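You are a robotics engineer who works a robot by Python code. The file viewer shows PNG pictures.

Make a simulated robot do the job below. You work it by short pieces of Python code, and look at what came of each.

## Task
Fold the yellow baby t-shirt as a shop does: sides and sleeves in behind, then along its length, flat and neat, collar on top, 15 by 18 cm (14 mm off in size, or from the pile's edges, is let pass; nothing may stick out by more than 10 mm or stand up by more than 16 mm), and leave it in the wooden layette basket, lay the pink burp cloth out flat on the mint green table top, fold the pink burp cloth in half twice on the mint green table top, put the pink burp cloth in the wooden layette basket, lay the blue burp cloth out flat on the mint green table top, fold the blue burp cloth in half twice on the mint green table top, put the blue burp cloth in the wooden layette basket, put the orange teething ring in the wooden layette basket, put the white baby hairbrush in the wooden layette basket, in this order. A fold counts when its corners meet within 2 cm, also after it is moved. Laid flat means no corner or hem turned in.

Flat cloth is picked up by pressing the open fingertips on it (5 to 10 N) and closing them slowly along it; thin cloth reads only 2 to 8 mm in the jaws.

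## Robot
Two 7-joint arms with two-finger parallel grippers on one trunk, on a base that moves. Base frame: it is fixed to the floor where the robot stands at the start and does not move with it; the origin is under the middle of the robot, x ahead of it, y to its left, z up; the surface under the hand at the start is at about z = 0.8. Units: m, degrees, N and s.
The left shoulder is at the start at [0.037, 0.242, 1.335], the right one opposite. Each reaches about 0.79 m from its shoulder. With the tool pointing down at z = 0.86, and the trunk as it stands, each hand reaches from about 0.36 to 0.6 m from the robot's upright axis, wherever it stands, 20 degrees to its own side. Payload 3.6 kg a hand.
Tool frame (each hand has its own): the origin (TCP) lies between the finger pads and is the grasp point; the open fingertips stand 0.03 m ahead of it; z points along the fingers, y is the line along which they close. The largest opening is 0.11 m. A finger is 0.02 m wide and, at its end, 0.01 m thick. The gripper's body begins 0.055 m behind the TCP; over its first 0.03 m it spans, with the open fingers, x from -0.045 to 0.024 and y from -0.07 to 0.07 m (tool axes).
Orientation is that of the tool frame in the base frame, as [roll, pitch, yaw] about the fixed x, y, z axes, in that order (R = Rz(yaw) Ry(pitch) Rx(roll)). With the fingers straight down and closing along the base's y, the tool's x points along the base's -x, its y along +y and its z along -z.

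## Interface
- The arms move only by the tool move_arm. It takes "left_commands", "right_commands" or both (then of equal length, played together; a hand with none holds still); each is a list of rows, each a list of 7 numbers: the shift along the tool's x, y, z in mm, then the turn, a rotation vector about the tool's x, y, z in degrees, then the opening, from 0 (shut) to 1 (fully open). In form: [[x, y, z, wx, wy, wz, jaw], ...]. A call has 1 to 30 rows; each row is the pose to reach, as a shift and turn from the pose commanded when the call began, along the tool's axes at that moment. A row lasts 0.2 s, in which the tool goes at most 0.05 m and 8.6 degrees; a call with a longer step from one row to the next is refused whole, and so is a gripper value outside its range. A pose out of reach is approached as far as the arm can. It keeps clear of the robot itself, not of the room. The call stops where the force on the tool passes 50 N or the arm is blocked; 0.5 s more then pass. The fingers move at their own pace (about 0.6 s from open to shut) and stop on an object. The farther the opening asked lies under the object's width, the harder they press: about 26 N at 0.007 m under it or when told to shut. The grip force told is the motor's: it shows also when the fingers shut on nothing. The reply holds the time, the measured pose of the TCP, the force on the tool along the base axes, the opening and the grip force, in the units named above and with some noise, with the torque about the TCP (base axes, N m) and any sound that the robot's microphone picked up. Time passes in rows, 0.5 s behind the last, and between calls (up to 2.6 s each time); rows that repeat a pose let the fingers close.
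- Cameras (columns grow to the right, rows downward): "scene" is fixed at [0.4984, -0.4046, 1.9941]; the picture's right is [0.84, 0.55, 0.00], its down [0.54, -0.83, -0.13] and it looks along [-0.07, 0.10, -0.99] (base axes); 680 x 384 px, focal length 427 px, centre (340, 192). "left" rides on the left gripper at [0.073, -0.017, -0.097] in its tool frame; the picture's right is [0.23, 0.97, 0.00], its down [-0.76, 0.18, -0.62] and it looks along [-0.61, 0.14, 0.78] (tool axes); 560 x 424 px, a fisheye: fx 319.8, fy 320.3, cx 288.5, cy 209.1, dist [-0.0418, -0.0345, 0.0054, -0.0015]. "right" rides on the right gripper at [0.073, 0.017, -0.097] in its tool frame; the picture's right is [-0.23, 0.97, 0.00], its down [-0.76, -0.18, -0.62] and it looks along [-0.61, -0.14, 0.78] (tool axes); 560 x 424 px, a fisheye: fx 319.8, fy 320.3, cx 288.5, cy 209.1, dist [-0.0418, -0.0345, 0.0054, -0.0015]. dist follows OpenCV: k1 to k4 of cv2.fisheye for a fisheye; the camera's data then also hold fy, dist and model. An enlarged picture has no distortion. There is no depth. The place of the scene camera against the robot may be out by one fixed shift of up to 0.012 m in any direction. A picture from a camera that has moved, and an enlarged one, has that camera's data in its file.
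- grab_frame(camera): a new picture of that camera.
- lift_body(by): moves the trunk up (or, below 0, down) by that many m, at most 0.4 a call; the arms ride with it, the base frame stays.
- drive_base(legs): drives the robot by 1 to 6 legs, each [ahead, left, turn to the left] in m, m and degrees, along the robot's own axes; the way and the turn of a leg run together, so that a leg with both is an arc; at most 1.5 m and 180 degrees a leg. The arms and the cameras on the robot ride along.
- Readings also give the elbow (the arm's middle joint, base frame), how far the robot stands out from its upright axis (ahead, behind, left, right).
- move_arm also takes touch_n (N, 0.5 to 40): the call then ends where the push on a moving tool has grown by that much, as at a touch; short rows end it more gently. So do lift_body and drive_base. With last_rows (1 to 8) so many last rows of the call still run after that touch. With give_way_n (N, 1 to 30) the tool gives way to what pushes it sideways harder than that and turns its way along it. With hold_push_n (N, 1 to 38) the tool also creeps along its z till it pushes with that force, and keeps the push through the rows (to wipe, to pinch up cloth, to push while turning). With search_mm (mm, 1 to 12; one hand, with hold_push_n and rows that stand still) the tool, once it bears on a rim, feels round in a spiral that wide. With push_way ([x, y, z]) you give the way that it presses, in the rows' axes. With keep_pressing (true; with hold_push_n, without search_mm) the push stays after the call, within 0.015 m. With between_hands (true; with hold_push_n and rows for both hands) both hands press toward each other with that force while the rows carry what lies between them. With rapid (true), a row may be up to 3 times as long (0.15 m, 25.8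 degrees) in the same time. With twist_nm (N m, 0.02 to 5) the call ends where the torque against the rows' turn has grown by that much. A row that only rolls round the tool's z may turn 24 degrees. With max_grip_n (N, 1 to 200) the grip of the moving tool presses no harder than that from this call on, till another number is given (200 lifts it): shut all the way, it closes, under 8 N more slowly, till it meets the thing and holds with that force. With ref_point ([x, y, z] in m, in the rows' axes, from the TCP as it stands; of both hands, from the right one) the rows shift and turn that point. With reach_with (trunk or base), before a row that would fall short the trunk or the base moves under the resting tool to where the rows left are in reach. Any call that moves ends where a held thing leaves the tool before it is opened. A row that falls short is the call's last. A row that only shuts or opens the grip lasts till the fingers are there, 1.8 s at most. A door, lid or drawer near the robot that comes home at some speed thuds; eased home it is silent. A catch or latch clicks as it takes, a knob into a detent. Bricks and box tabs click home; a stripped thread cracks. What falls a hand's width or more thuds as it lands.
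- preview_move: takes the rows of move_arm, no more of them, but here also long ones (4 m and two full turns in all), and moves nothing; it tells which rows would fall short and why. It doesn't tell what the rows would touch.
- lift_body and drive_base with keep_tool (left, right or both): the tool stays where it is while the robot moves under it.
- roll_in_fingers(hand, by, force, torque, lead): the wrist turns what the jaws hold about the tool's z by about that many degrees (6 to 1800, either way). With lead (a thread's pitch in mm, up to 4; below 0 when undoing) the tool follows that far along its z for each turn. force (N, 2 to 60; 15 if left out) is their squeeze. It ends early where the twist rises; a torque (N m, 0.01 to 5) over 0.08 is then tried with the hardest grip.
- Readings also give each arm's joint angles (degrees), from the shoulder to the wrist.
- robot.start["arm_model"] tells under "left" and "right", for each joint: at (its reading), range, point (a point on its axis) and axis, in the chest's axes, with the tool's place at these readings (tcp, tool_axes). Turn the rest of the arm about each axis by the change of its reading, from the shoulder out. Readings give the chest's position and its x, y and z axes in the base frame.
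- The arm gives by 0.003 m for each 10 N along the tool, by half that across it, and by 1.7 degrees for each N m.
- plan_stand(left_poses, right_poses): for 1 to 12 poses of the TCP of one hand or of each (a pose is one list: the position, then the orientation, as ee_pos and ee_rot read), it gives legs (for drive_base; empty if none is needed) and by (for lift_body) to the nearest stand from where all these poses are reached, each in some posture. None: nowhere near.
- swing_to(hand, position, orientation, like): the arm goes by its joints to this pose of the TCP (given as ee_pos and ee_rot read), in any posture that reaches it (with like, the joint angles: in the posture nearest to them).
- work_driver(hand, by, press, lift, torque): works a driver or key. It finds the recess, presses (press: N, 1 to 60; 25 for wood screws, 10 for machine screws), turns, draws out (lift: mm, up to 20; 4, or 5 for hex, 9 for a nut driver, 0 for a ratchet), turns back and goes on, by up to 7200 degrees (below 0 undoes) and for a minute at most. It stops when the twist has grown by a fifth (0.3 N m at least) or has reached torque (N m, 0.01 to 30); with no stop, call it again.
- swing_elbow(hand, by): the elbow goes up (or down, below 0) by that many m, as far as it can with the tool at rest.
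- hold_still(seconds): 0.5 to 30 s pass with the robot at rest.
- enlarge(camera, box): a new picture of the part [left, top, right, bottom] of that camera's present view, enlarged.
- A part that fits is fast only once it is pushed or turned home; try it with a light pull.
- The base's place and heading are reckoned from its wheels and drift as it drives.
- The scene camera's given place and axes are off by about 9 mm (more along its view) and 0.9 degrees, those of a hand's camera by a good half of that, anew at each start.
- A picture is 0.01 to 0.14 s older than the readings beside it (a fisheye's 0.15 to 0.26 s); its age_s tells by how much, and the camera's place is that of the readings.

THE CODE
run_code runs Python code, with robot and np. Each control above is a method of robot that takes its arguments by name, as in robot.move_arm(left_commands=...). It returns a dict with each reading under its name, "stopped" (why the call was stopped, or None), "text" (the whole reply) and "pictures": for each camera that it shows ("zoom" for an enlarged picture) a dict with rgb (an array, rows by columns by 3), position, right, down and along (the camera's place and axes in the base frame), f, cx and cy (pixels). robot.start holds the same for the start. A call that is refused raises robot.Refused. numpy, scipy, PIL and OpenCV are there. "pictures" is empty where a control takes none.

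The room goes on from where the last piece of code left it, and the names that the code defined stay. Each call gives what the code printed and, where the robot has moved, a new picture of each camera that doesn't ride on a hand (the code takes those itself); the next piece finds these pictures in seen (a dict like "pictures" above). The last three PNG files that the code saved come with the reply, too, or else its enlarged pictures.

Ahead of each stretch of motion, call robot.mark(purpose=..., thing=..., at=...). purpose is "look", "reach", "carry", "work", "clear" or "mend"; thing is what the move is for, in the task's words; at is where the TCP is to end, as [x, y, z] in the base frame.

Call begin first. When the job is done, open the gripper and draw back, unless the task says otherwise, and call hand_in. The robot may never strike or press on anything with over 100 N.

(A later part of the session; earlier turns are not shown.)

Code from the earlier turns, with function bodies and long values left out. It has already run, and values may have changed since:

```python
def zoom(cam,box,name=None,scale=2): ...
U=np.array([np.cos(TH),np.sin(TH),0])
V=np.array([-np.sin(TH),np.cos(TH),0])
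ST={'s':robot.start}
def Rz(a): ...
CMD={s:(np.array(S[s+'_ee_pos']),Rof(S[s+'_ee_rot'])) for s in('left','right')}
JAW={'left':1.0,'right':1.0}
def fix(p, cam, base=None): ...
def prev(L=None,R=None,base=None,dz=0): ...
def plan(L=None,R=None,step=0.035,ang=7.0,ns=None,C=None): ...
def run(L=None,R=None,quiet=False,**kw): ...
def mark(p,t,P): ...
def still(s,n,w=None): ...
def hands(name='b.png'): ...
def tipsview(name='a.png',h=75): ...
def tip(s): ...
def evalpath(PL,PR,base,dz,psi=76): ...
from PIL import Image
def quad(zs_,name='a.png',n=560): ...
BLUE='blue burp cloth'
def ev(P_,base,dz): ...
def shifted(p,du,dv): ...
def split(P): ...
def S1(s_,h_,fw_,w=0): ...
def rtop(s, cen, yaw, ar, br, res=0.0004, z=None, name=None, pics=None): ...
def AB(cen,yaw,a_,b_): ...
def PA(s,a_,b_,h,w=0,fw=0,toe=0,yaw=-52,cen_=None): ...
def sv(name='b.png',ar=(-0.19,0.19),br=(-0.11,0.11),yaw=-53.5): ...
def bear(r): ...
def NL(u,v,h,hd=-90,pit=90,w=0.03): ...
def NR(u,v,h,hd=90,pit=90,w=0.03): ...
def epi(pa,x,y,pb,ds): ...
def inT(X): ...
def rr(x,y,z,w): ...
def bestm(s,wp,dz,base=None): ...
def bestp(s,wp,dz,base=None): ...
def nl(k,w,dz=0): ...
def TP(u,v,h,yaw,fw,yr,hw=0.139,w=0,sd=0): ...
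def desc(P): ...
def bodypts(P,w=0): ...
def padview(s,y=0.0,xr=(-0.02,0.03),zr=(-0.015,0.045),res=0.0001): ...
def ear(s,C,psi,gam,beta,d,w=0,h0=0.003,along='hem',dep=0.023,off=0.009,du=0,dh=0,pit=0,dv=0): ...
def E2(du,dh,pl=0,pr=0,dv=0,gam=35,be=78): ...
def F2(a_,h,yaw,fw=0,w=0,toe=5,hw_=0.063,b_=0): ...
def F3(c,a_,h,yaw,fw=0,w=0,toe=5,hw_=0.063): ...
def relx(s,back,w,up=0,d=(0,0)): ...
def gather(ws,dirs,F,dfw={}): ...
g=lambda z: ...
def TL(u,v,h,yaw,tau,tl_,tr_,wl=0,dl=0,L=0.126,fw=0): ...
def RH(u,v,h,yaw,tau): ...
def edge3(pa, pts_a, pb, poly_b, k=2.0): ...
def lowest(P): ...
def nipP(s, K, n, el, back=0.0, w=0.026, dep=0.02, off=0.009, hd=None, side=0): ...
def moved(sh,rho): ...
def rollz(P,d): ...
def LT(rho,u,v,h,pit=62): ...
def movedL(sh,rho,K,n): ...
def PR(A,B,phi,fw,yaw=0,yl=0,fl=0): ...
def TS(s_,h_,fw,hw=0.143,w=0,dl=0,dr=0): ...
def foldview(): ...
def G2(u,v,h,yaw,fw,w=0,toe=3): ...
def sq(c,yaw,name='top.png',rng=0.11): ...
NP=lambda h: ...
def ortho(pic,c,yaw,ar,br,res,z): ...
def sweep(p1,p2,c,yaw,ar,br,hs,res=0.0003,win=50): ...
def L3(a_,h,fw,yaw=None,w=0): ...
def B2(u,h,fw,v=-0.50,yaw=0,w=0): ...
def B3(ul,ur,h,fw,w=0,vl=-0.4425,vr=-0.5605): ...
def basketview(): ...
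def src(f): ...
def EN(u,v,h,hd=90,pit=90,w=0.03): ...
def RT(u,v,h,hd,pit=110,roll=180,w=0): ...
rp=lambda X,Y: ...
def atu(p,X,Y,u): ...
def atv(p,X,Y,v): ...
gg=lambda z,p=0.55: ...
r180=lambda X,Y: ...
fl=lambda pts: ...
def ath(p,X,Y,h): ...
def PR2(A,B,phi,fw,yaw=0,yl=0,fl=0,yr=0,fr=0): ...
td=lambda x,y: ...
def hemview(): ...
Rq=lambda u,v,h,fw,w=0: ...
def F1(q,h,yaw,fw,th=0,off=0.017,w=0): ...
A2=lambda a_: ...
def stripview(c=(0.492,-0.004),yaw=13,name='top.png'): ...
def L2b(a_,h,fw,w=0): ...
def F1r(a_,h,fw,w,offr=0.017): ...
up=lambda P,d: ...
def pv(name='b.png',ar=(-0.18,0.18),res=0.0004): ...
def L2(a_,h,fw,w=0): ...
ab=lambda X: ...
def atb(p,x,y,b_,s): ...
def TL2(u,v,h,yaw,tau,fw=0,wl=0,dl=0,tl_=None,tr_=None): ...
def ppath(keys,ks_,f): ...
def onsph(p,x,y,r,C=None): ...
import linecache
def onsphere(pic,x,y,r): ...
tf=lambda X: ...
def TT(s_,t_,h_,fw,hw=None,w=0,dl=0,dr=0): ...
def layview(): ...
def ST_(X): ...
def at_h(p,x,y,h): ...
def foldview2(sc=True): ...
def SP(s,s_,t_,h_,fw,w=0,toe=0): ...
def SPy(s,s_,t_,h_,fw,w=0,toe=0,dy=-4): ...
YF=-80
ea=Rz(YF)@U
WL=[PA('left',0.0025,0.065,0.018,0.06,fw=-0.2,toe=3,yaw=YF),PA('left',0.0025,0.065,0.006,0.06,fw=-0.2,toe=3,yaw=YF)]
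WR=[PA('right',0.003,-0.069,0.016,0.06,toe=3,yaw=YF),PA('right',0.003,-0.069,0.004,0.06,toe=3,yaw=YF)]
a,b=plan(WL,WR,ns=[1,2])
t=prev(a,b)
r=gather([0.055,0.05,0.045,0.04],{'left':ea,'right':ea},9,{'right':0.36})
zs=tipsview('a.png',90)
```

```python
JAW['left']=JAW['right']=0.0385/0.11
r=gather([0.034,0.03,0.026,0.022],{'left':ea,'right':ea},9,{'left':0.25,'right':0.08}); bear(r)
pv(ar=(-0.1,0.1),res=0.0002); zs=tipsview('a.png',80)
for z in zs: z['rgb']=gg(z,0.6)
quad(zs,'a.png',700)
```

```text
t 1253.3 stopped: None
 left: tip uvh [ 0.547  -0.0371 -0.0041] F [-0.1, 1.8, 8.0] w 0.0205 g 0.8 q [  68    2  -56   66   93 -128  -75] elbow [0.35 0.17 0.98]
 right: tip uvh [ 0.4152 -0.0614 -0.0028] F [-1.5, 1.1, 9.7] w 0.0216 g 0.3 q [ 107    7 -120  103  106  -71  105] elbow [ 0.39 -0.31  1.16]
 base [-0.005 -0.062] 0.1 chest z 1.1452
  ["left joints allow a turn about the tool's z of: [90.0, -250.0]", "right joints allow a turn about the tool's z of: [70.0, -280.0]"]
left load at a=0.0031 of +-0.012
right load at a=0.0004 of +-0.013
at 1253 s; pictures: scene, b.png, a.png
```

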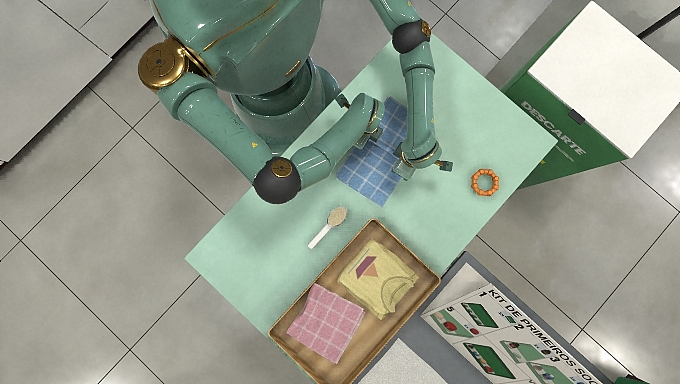

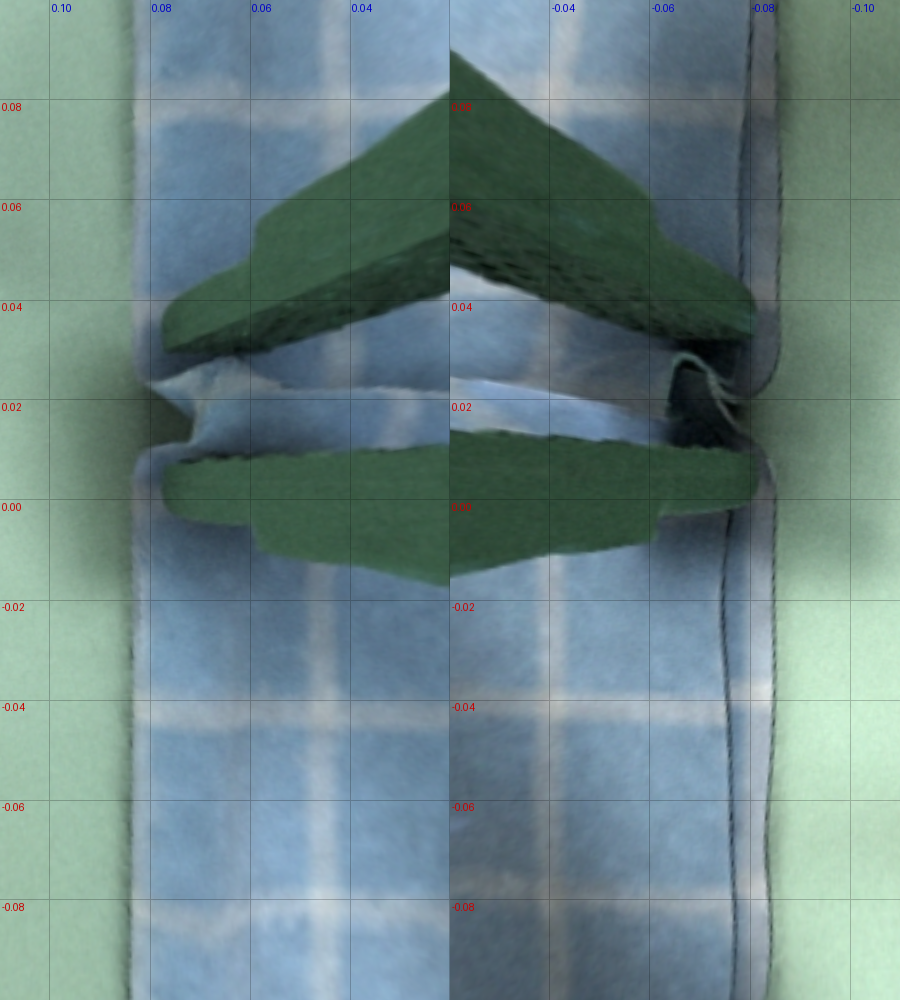

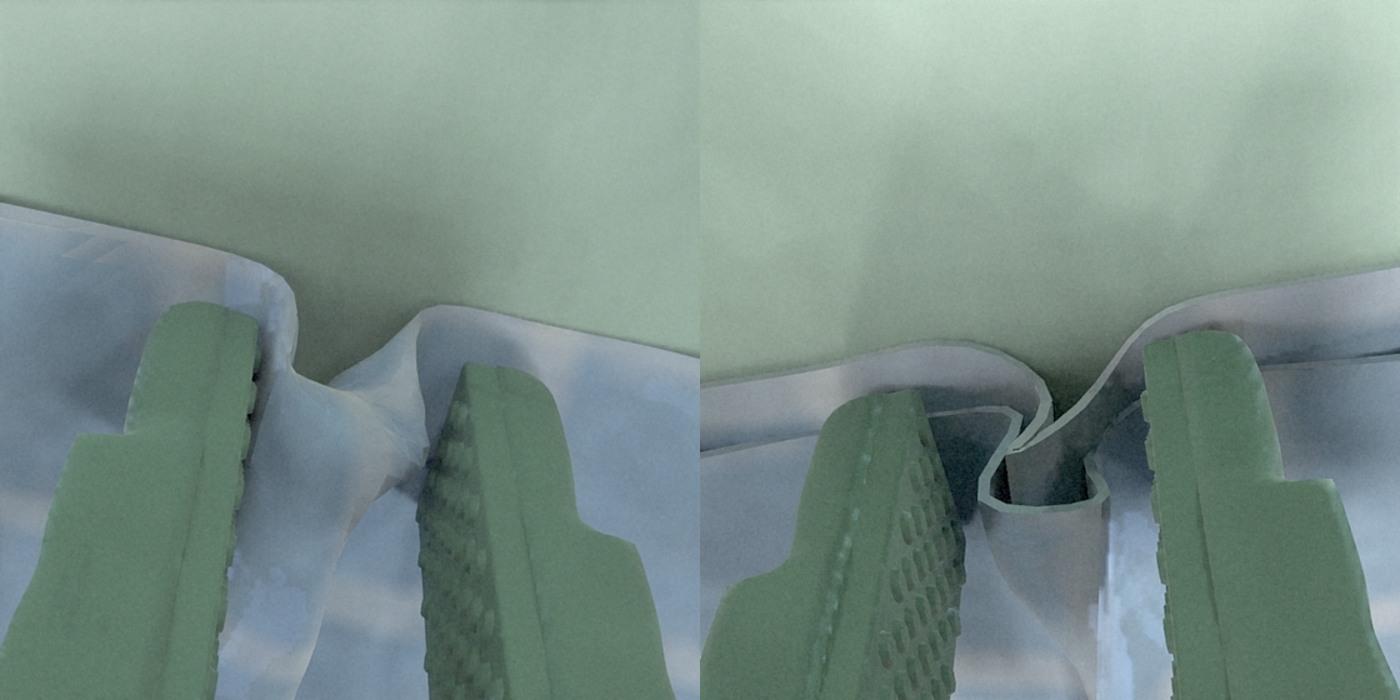

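```python
JAW['left']=JAW['right']=0.021/0.11
r=gather([0.017,0.012,0.0,0.0],{'left':ea,'right':ea},8)
pv(ar=(-0.14,0.14),res=0.00028); zs=tipsview('a.png',60)
for z in zs: z['rgb']=gg(z,0.6)
quad(zs,'a.png',700)
```

```text
t 1259.3 stopped: None
 left: tip uvh [ 0.5477 -0.0456 -0.0041] F [-2.4, 2.0, 8.5] w 0.0049 g 7.0 q [  68    0  -56   64   93 -127  -76] elbow [0.35 0.16 0.99]
 right: tip uvh [ 0.4171 -0.0696 -0.0027] F [0.1, 1.6, 8.0] w 0.0038 g 25.8 q [ 108    8 -120  104  105  -70  105] elbow [ 0.39 -0.32  1.16]
 base [-0.005 -0.062] 0.1 chest z 1.1452
  ["left joints allow a turn about the tool's z of: [90.0, -250.0]", "right joints allow a turn about the tool's z of: [70.0, -280.0]"]
at 1259 s; pictures: scene, b.png, a.png
```

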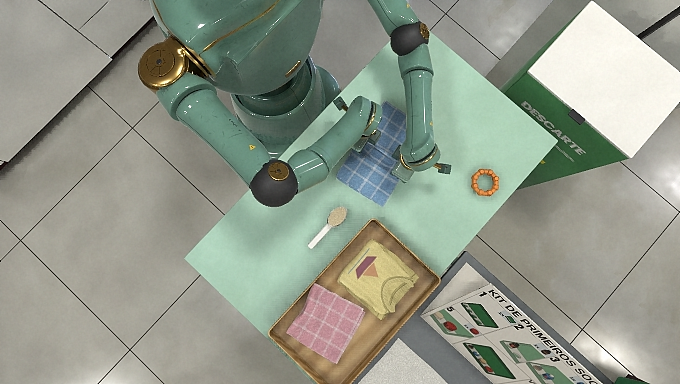

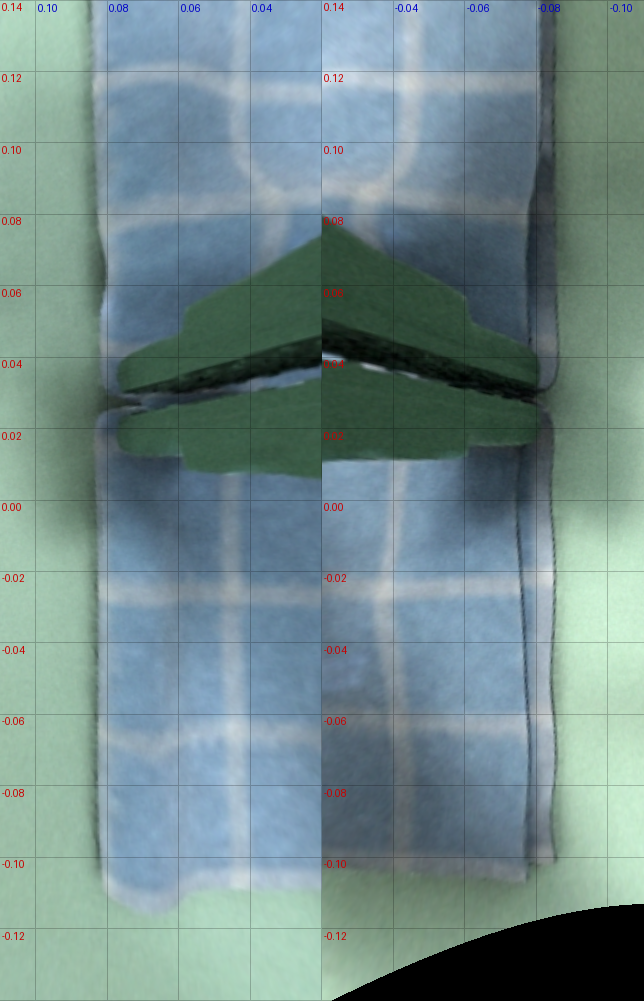

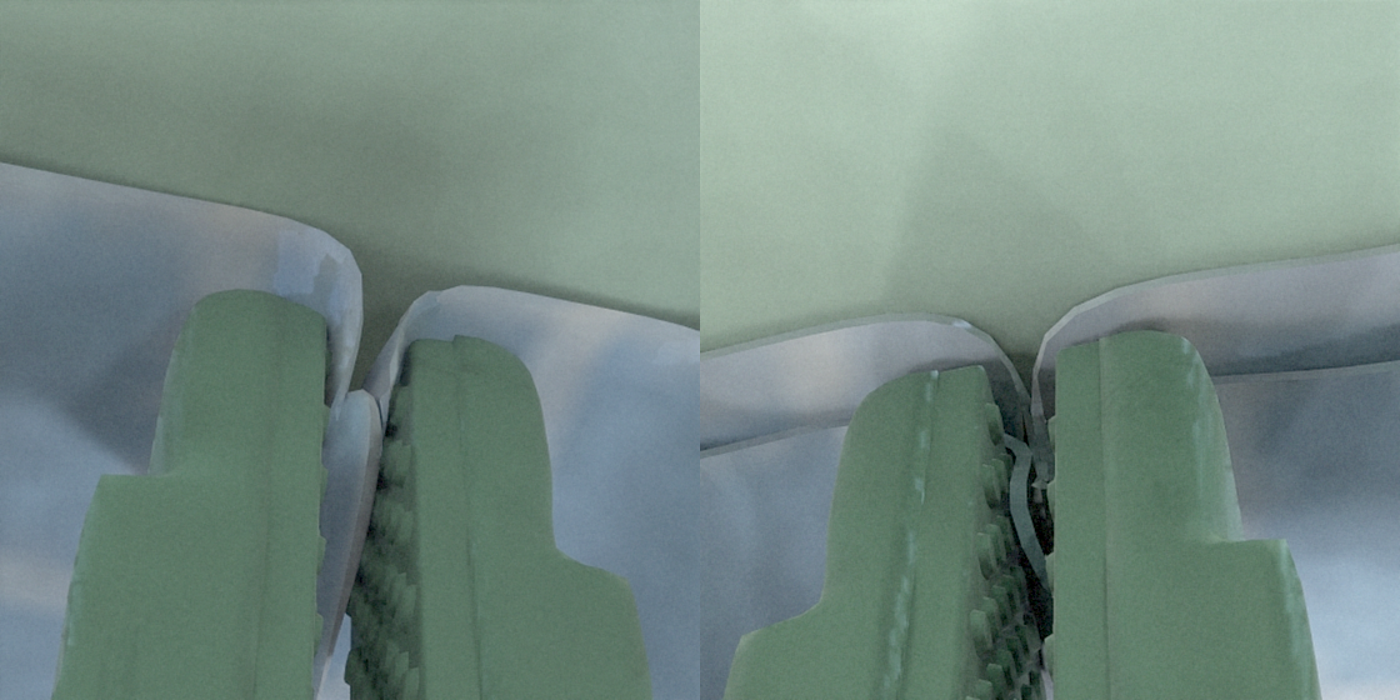

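```python
tl,tr=tip('left'),tip('right'); cc=(tl[:2]+tr[:2])/2; dv=tl[:2]-tr[:2]; hw2=np.linalg.norm(dv)/2-0.0003; y0=np.degrees(np.arctan2(-dv[0],dv[1])); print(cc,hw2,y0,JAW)
print(src(G2))
YL=-62; c2=(0.535,-0.075)
def L2(a_,h,fw,w=0): q=AB(c2,YL,a_,0); return G2(q[0],q[1],h,YL,fw,w)
P=[G2(cc[0],cc[1],0.003,y0,0),G2(cc[0],cc[1],0.014,y0,0),G2(cc[0],cc[1],0.06,y0,0),G2(cc[0]+0.014,cc[1]-0.008,0.122,y0+5,3),L2(0.022,0.165,10)]
LAY=[L2(*x) for x in((0.012,0.145,14),(-0.012,0.131,17),(-0.04,0.119,20),(-0.07,0.10,20),(-0.108,0.066,18),(-0.137,0.037,16),(-0.154,0.019,15),(-0.162,0.012,15))]
a,b=plan(*split(P),step=0.02,ang=5.5); t=prev(a,b); print(len(a),t,evalpath(a,b,None,0),ev(LAY,None,0))
if t.startswith('every'):
    mark('work',BLUE,P[-1][0][0]); r=run(a,b)
    P_=hands('b.png'); zs=[zoom('left',[170,20,350,200]),zoom('right',[230,10,410,190])]
    for z in zs: z['rgb']=gg(z,0.65)
    quad(zs,'a.png',700)
```

```text
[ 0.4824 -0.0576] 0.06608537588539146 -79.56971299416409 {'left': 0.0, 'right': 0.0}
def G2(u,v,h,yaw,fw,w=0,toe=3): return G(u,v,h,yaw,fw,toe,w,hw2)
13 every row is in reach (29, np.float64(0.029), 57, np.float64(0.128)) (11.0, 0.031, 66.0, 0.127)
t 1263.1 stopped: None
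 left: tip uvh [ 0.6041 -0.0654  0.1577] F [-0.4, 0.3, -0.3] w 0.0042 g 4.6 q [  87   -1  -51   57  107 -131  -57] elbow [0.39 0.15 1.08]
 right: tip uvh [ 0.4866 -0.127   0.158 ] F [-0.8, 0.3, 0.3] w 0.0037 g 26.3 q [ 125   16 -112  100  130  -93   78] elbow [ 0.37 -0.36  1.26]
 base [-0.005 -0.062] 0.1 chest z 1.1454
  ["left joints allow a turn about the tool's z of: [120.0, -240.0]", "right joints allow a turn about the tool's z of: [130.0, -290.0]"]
at 1264 s; pictures: scene, b.png, a.png
```

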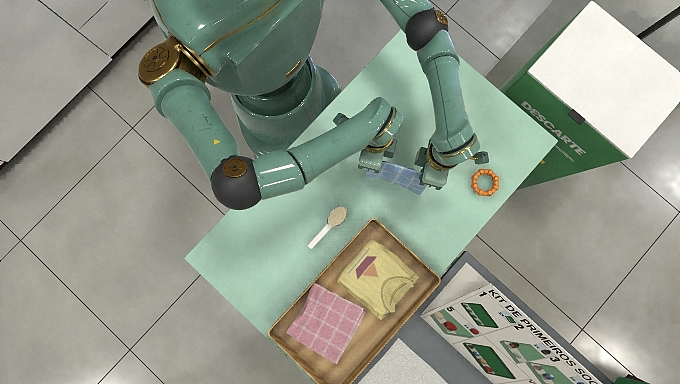

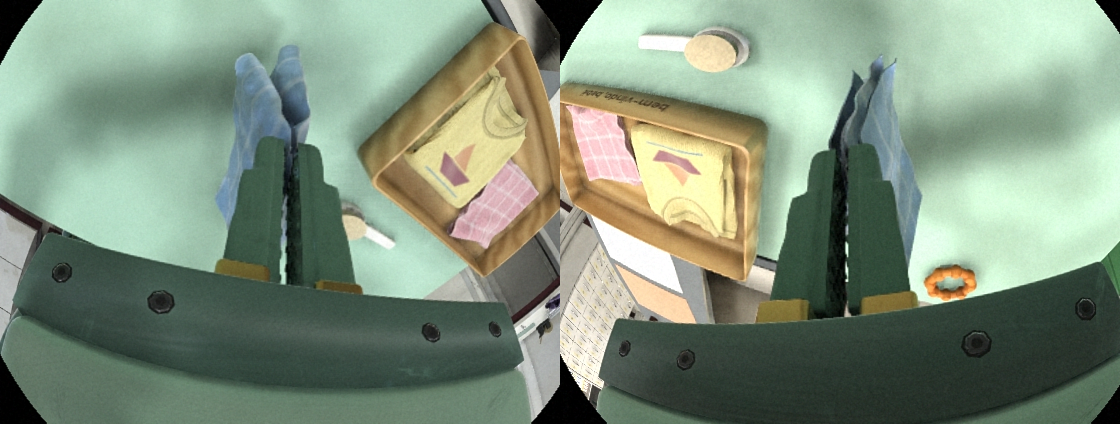

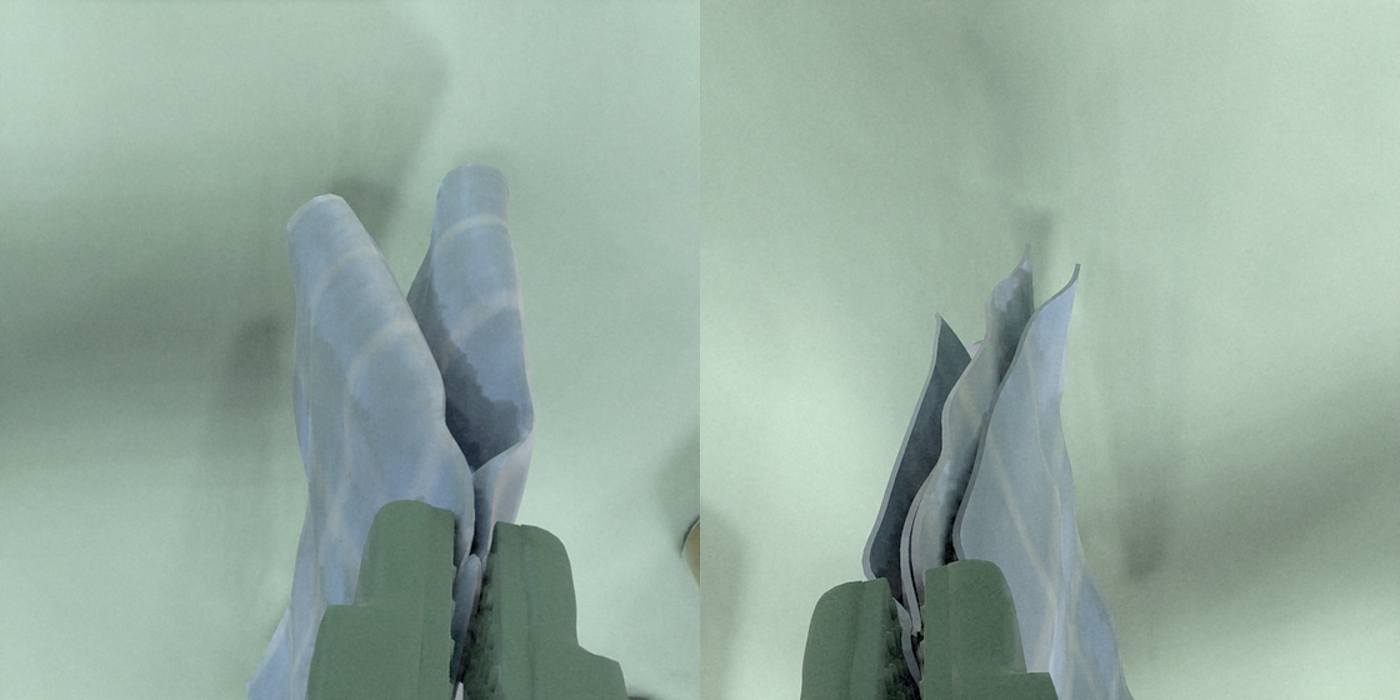

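```python
P_=hands('b.png'); zR=fix(zoom('right',[275,40,355,120]),'right',P_['right']); Image.fromarray(gg(zR,0.6)).resize((1000,1000),Image.LANCZOS).save('a.png')
z_=zoom('scene',[350,150,440,205],'top.png',2)
```

```text
at 1265 s; pictures: b.png, a.png, top.png
```

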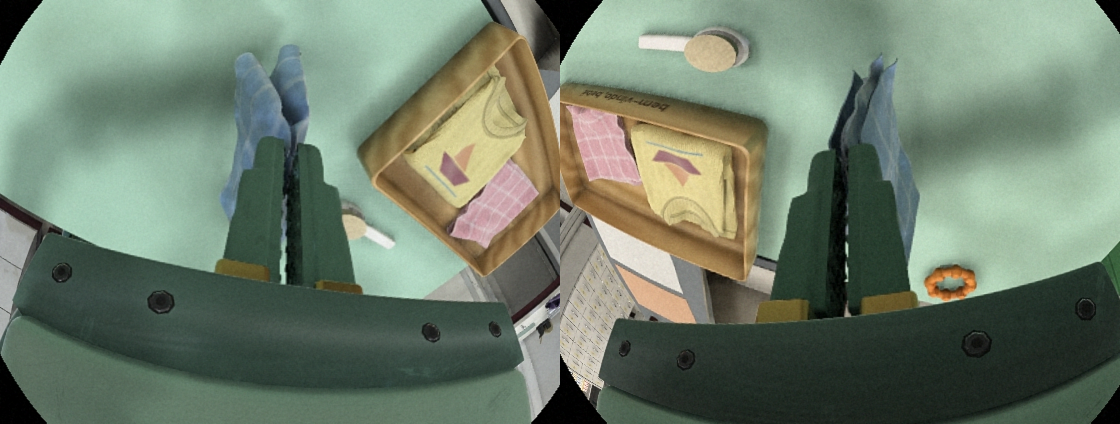

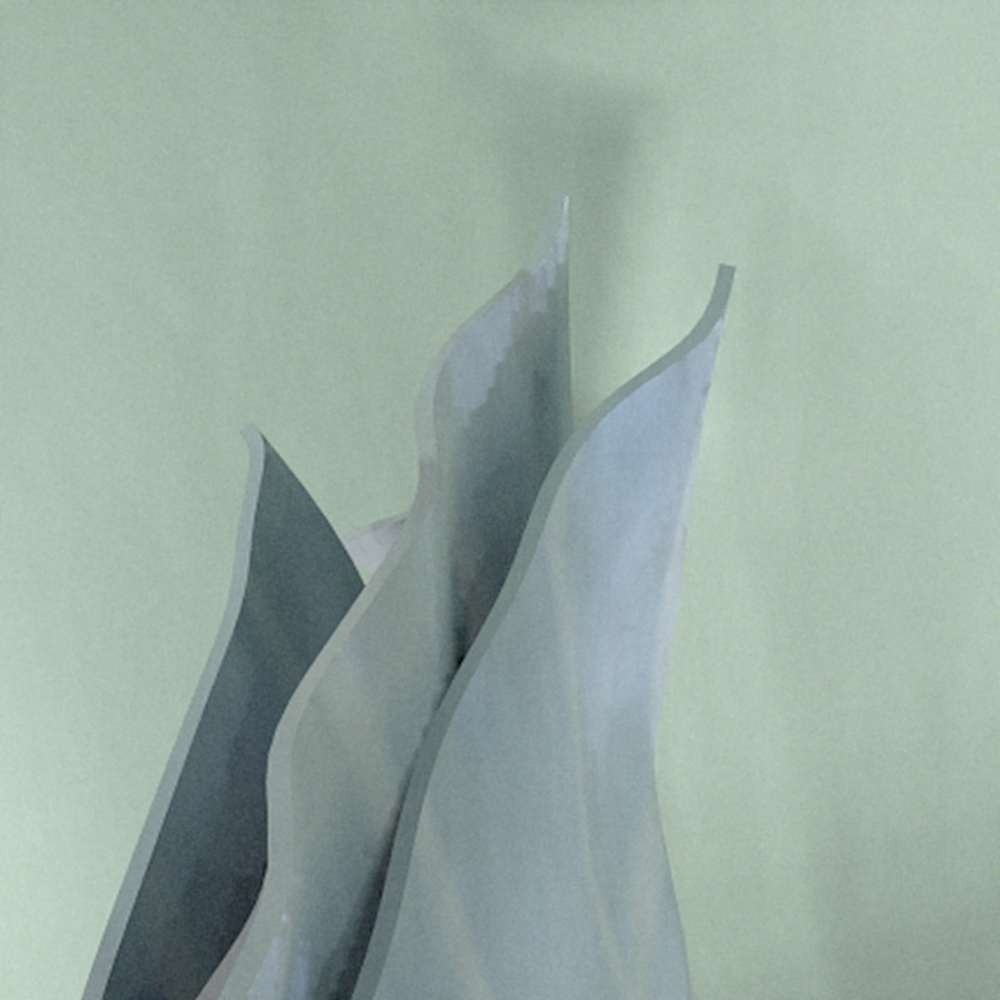

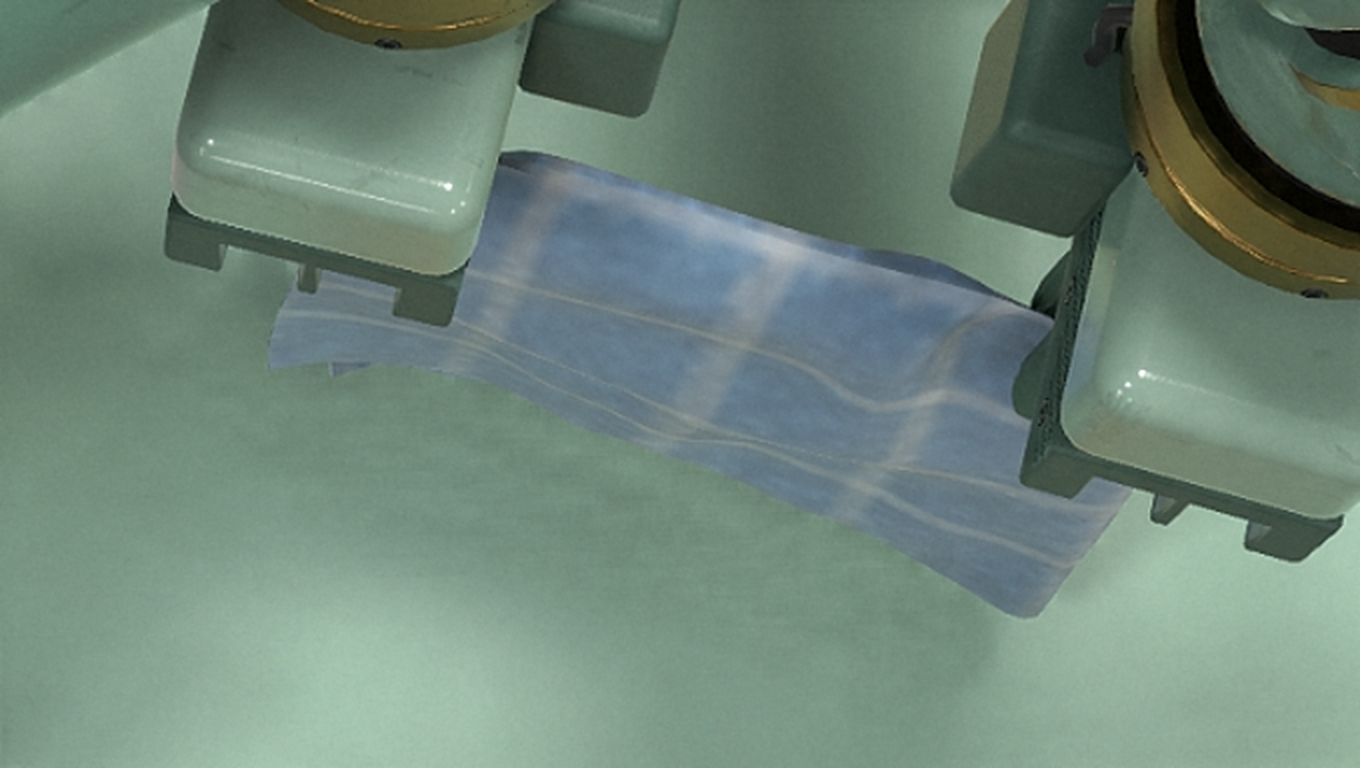

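```python
LAY=[L2(*x) for x in((0.018,0.147,16),(0.002,0.135,20),(-0.026,0.126,22),(-0.056,0.113,22),(-0.085,0.094,20))]
LAY2=[L2(*x) for x in((-0.118,0.066,18),(-0.147,0.037,16),(-0.164,0.019,15),(-0.172,0.012,15))]
a,b=plan(*split(LAY),ns=[2,2,2,2,2]); t=prev(a,b); print(t,evalpath(a,b,None,0),ev(LAY2,None,0))
if t.startswith('every'):
    mark('work',BLUE,LAY2[-1][0][0]); r=run(a,b); P_=hands('b.png')
    zs=[zoom('left',[270,30,440,200]),zoom('right',[140,30,310,200])]
    for z in zs: z['rgb']=gg(z,0.7)
    quad(zs,'a.png',700); sq(AB(c2,YL,-0.07,0),YL)
```

```text
every row is in reach (20, np.float64(0.03), 62, np.float64(0.13)) (9.0, 0.031, 81.0, 0.124)
t 1267.0 stopped: None
 left: tip uvh [0.5532 0.0312 0.089 ] F [-0.3, 0.1, 0.0] w 0.0042 g 5.3 q [  64   23  -43   94  104 -122  -60] elbow [0.33 0.28 0.98]
 right: tip uvh [ 0.4366 -0.031   0.0903] F [-0.7, 0.4, -0.7] w 0.0036 g 25.8 q [ 121  -10 -117   93  126  -92   95] elbow [ 0.37 -0.23  1.23]
 base [-0.005 -0.062] 0.1 chest z 1.1458
  ["left joints allow a turn about the tool's z of: [120.0, -240.0]", "right joints allow a turn about the tool's z of: [90.0, -300.0]"]
at 1267 s; pictures: scene, b.png, a.png, top.png
```

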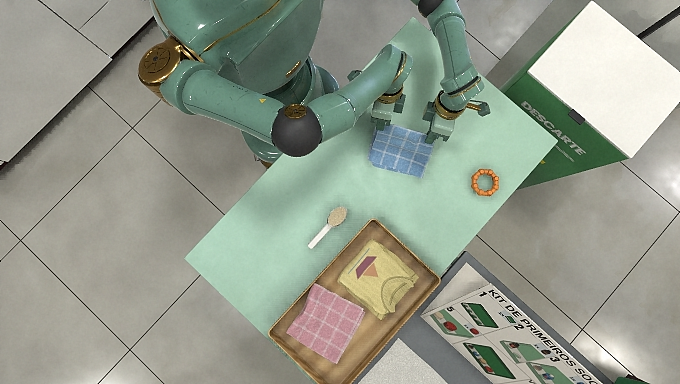

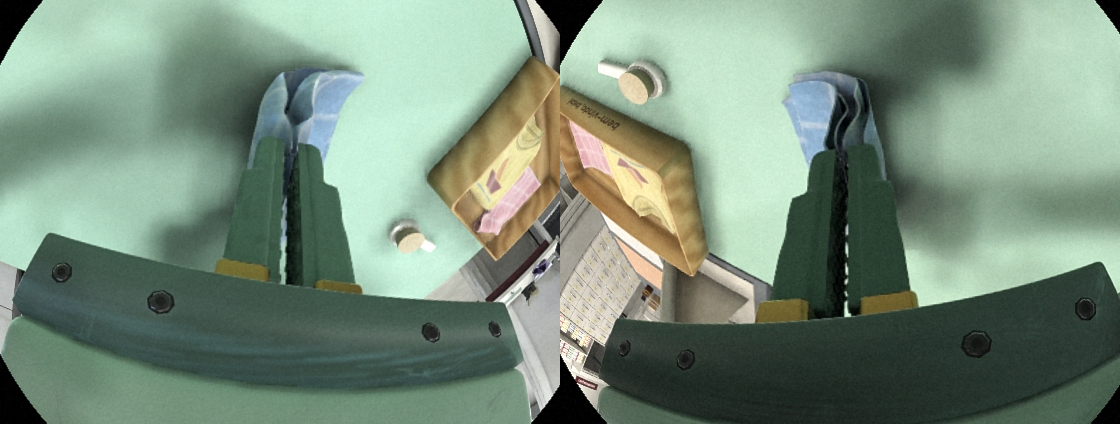

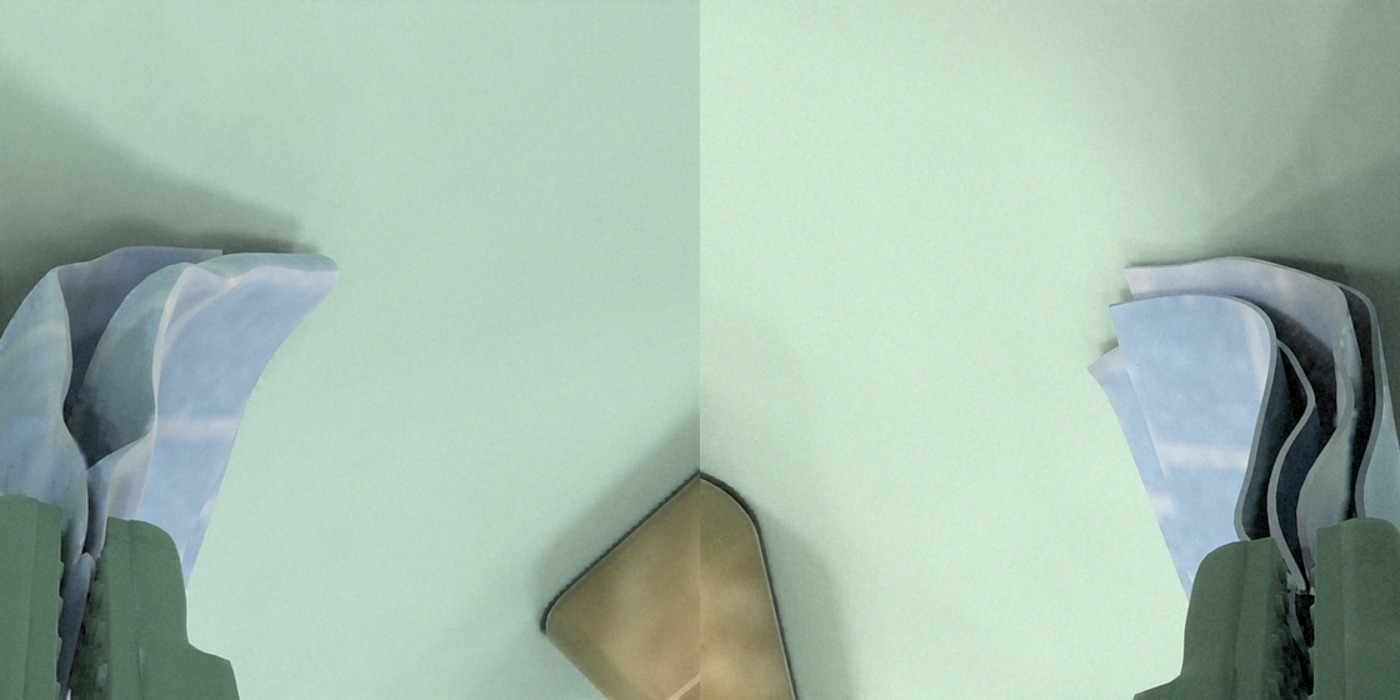

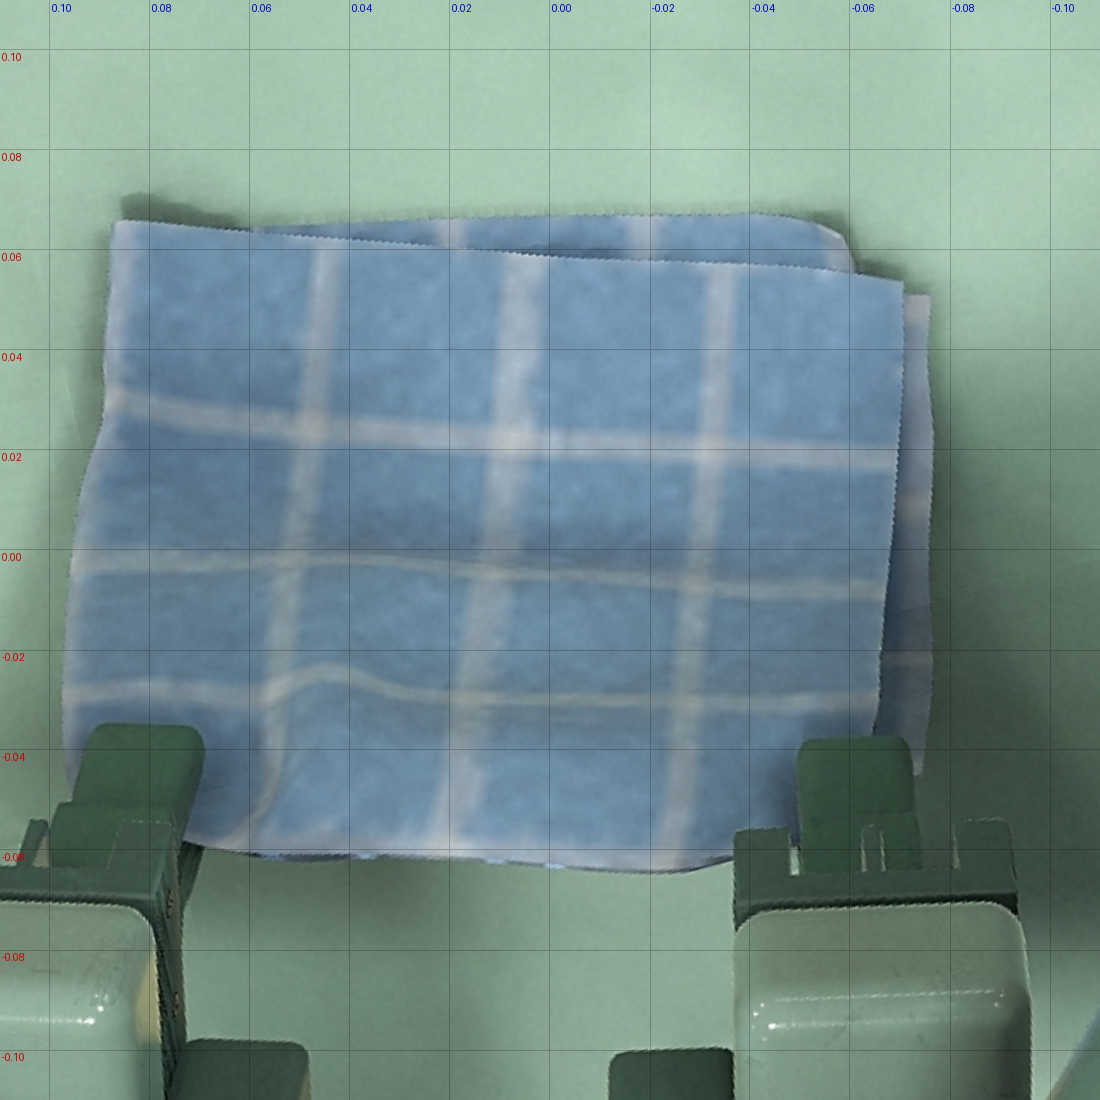

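```python
a,b=plan(*split(LAY2),ns=[3,3,2,1]); t=prev(a,b); print(t,evalpath(a,b,None,0))
if t.startswith('every'):
    r=run(a,b); P_=hands('b.png')
    zs=[zoom('left',[380,100,530,250]),zoom('right',[50,100,200,250])]
    for z in zs: z['rgb']=gg(z,0.75)
    quad(zs,'a.png',700); sq(AB(c2,YL,-0.11,0),YL)
```

```text
every row is in reach (9, np.float64(0.031), 81, np.float64(0.124))
t 1269.4 stopped: None
 left: tip uvh [0.5121 0.108  0.0077] F [-0.2, 0.1, 0.0] w 0.0042 g 5.0 q [  50   32  -40  100   99 -120  -68] elbow [0.27 0.33 0.94]
 right: tip uvh [0.3959 0.0458 0.0088] F [-1.1, 0.2, 0.3] w 0.0036 g 26.0 q [ 102  -19 -114   80  117  -96  101] elbow [ 0.37 -0.18  1.14]
 base [-0.005 -0.062] 0.1 chest z 1.1441
  ["left joints allow a turn about the tool's z of: [100.0, -240.0]", "right joints allow a turn about the tool's z of: [70.0, -290.0]"]
at 1269 s; pictures: scene, b.png, a.png, top.png
```

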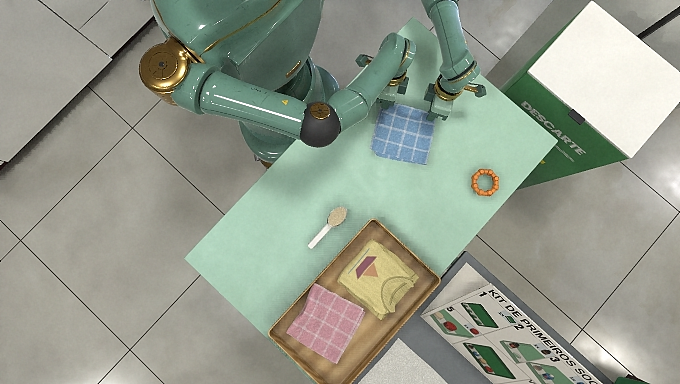

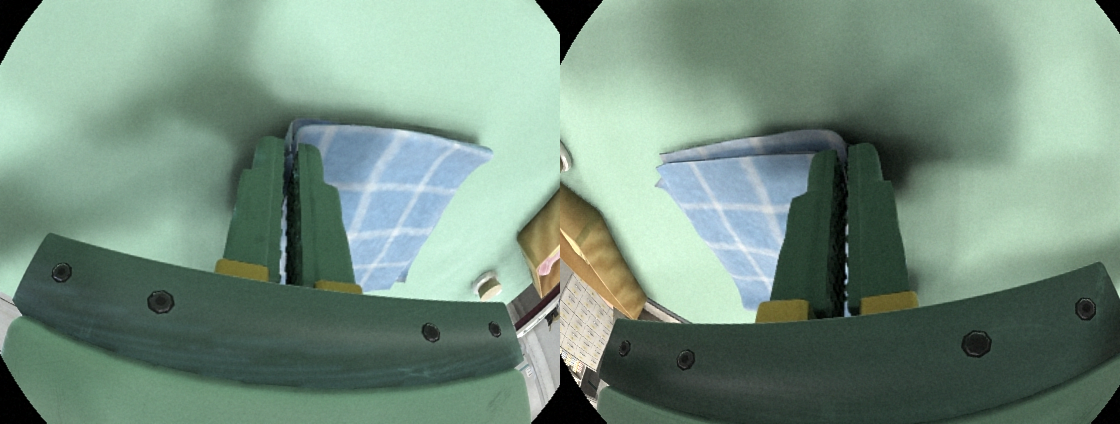

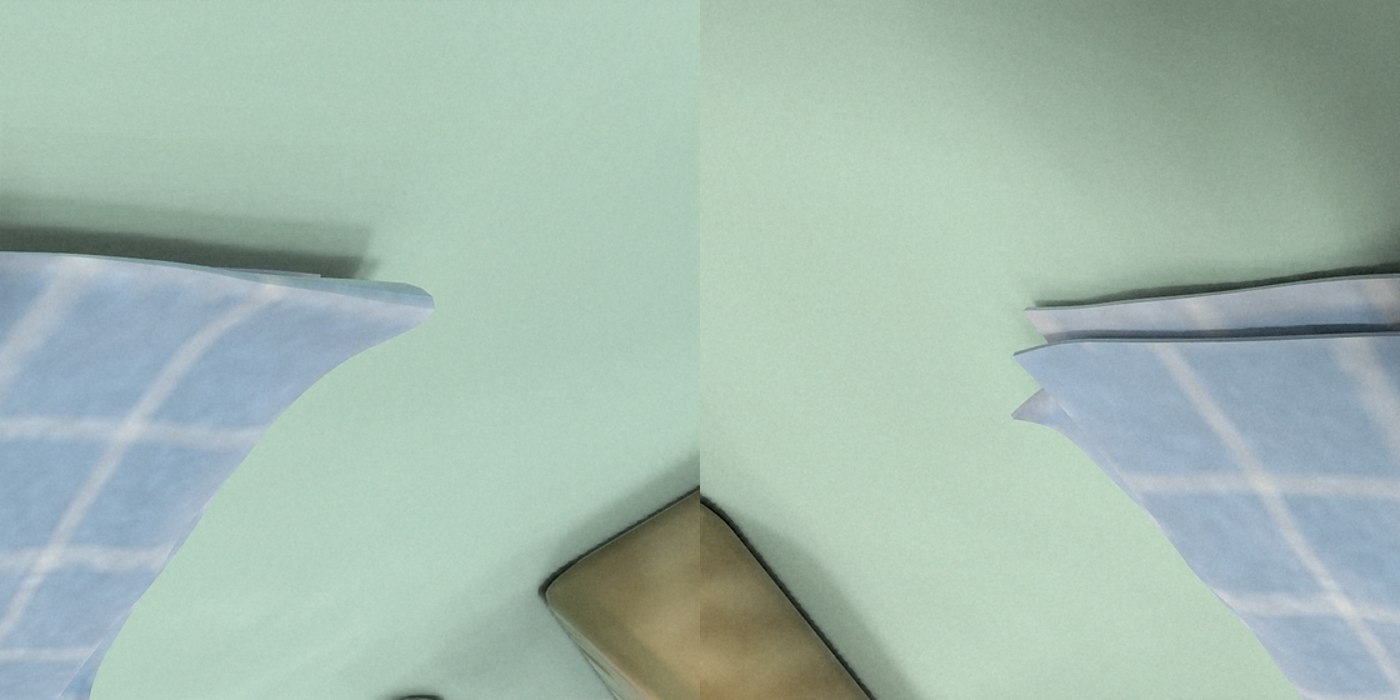

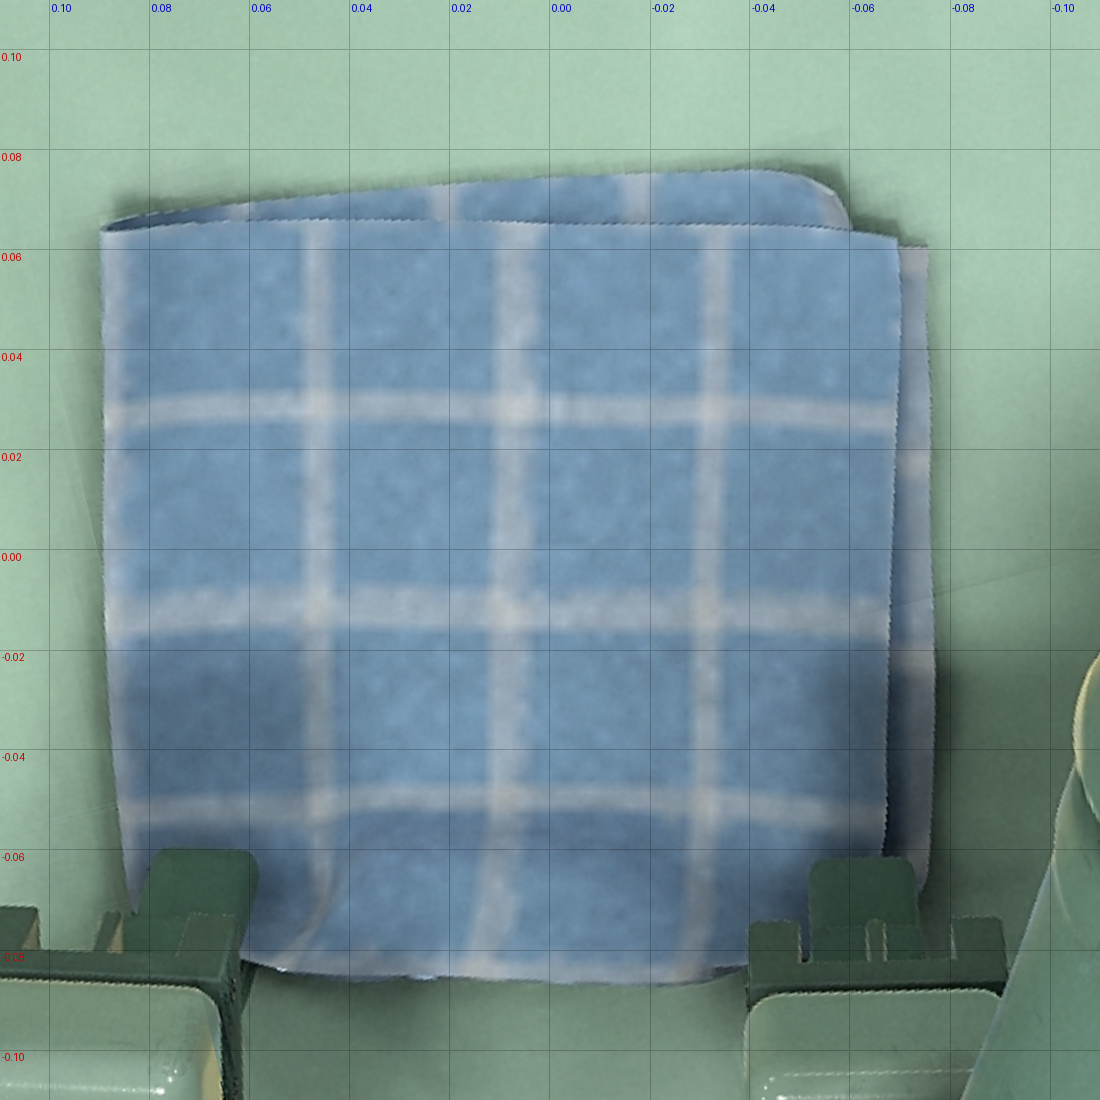

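```python
eA=np.array([np.cos(np.radians(YL)),np.sin(np.radians(YL))]); eB=np.array([-eA[1],eA[0]]); cq=np.array(AB(c2,YL,-0.11,0))
ab=lambda X:np.round([(np.asarray(X)[:2]-cq)@eA,(np.asarray(X)[:2]-cq)@eB,X[2]],4)
bs=robot.grab_frame(camera='scene')['pictures']['scene']
zS=shifted(fix(zoom('scene',[364,140,388,164]),'scene',bs),0.009,-0.003); Image.fromarray(gg(zS,0.9)).resize((1360,768),Image.LANCZOS).save('top.png')
zR=fix(zoom('right',[80,140,140,200]),'right',P_['right']); Image.fromarray(gg(zR,0.75)).resize((840,840),Image.LANCZOS).save('a.png')
zL=fix(zoom('left',[370,245,430,305]),'left',P_['left']); Image.fromarray(gg(zL,0.75)).resize((840,840),Image.LANCZOS).save('b.png')
print(ab(tip('left')),ab(tip('right')))
```

```text
[-0.0623  0.0657  0.0077] [-0.062  -0.0661  0.0088]
at 1269 s; pictures: top.png, a.png, b.png
```

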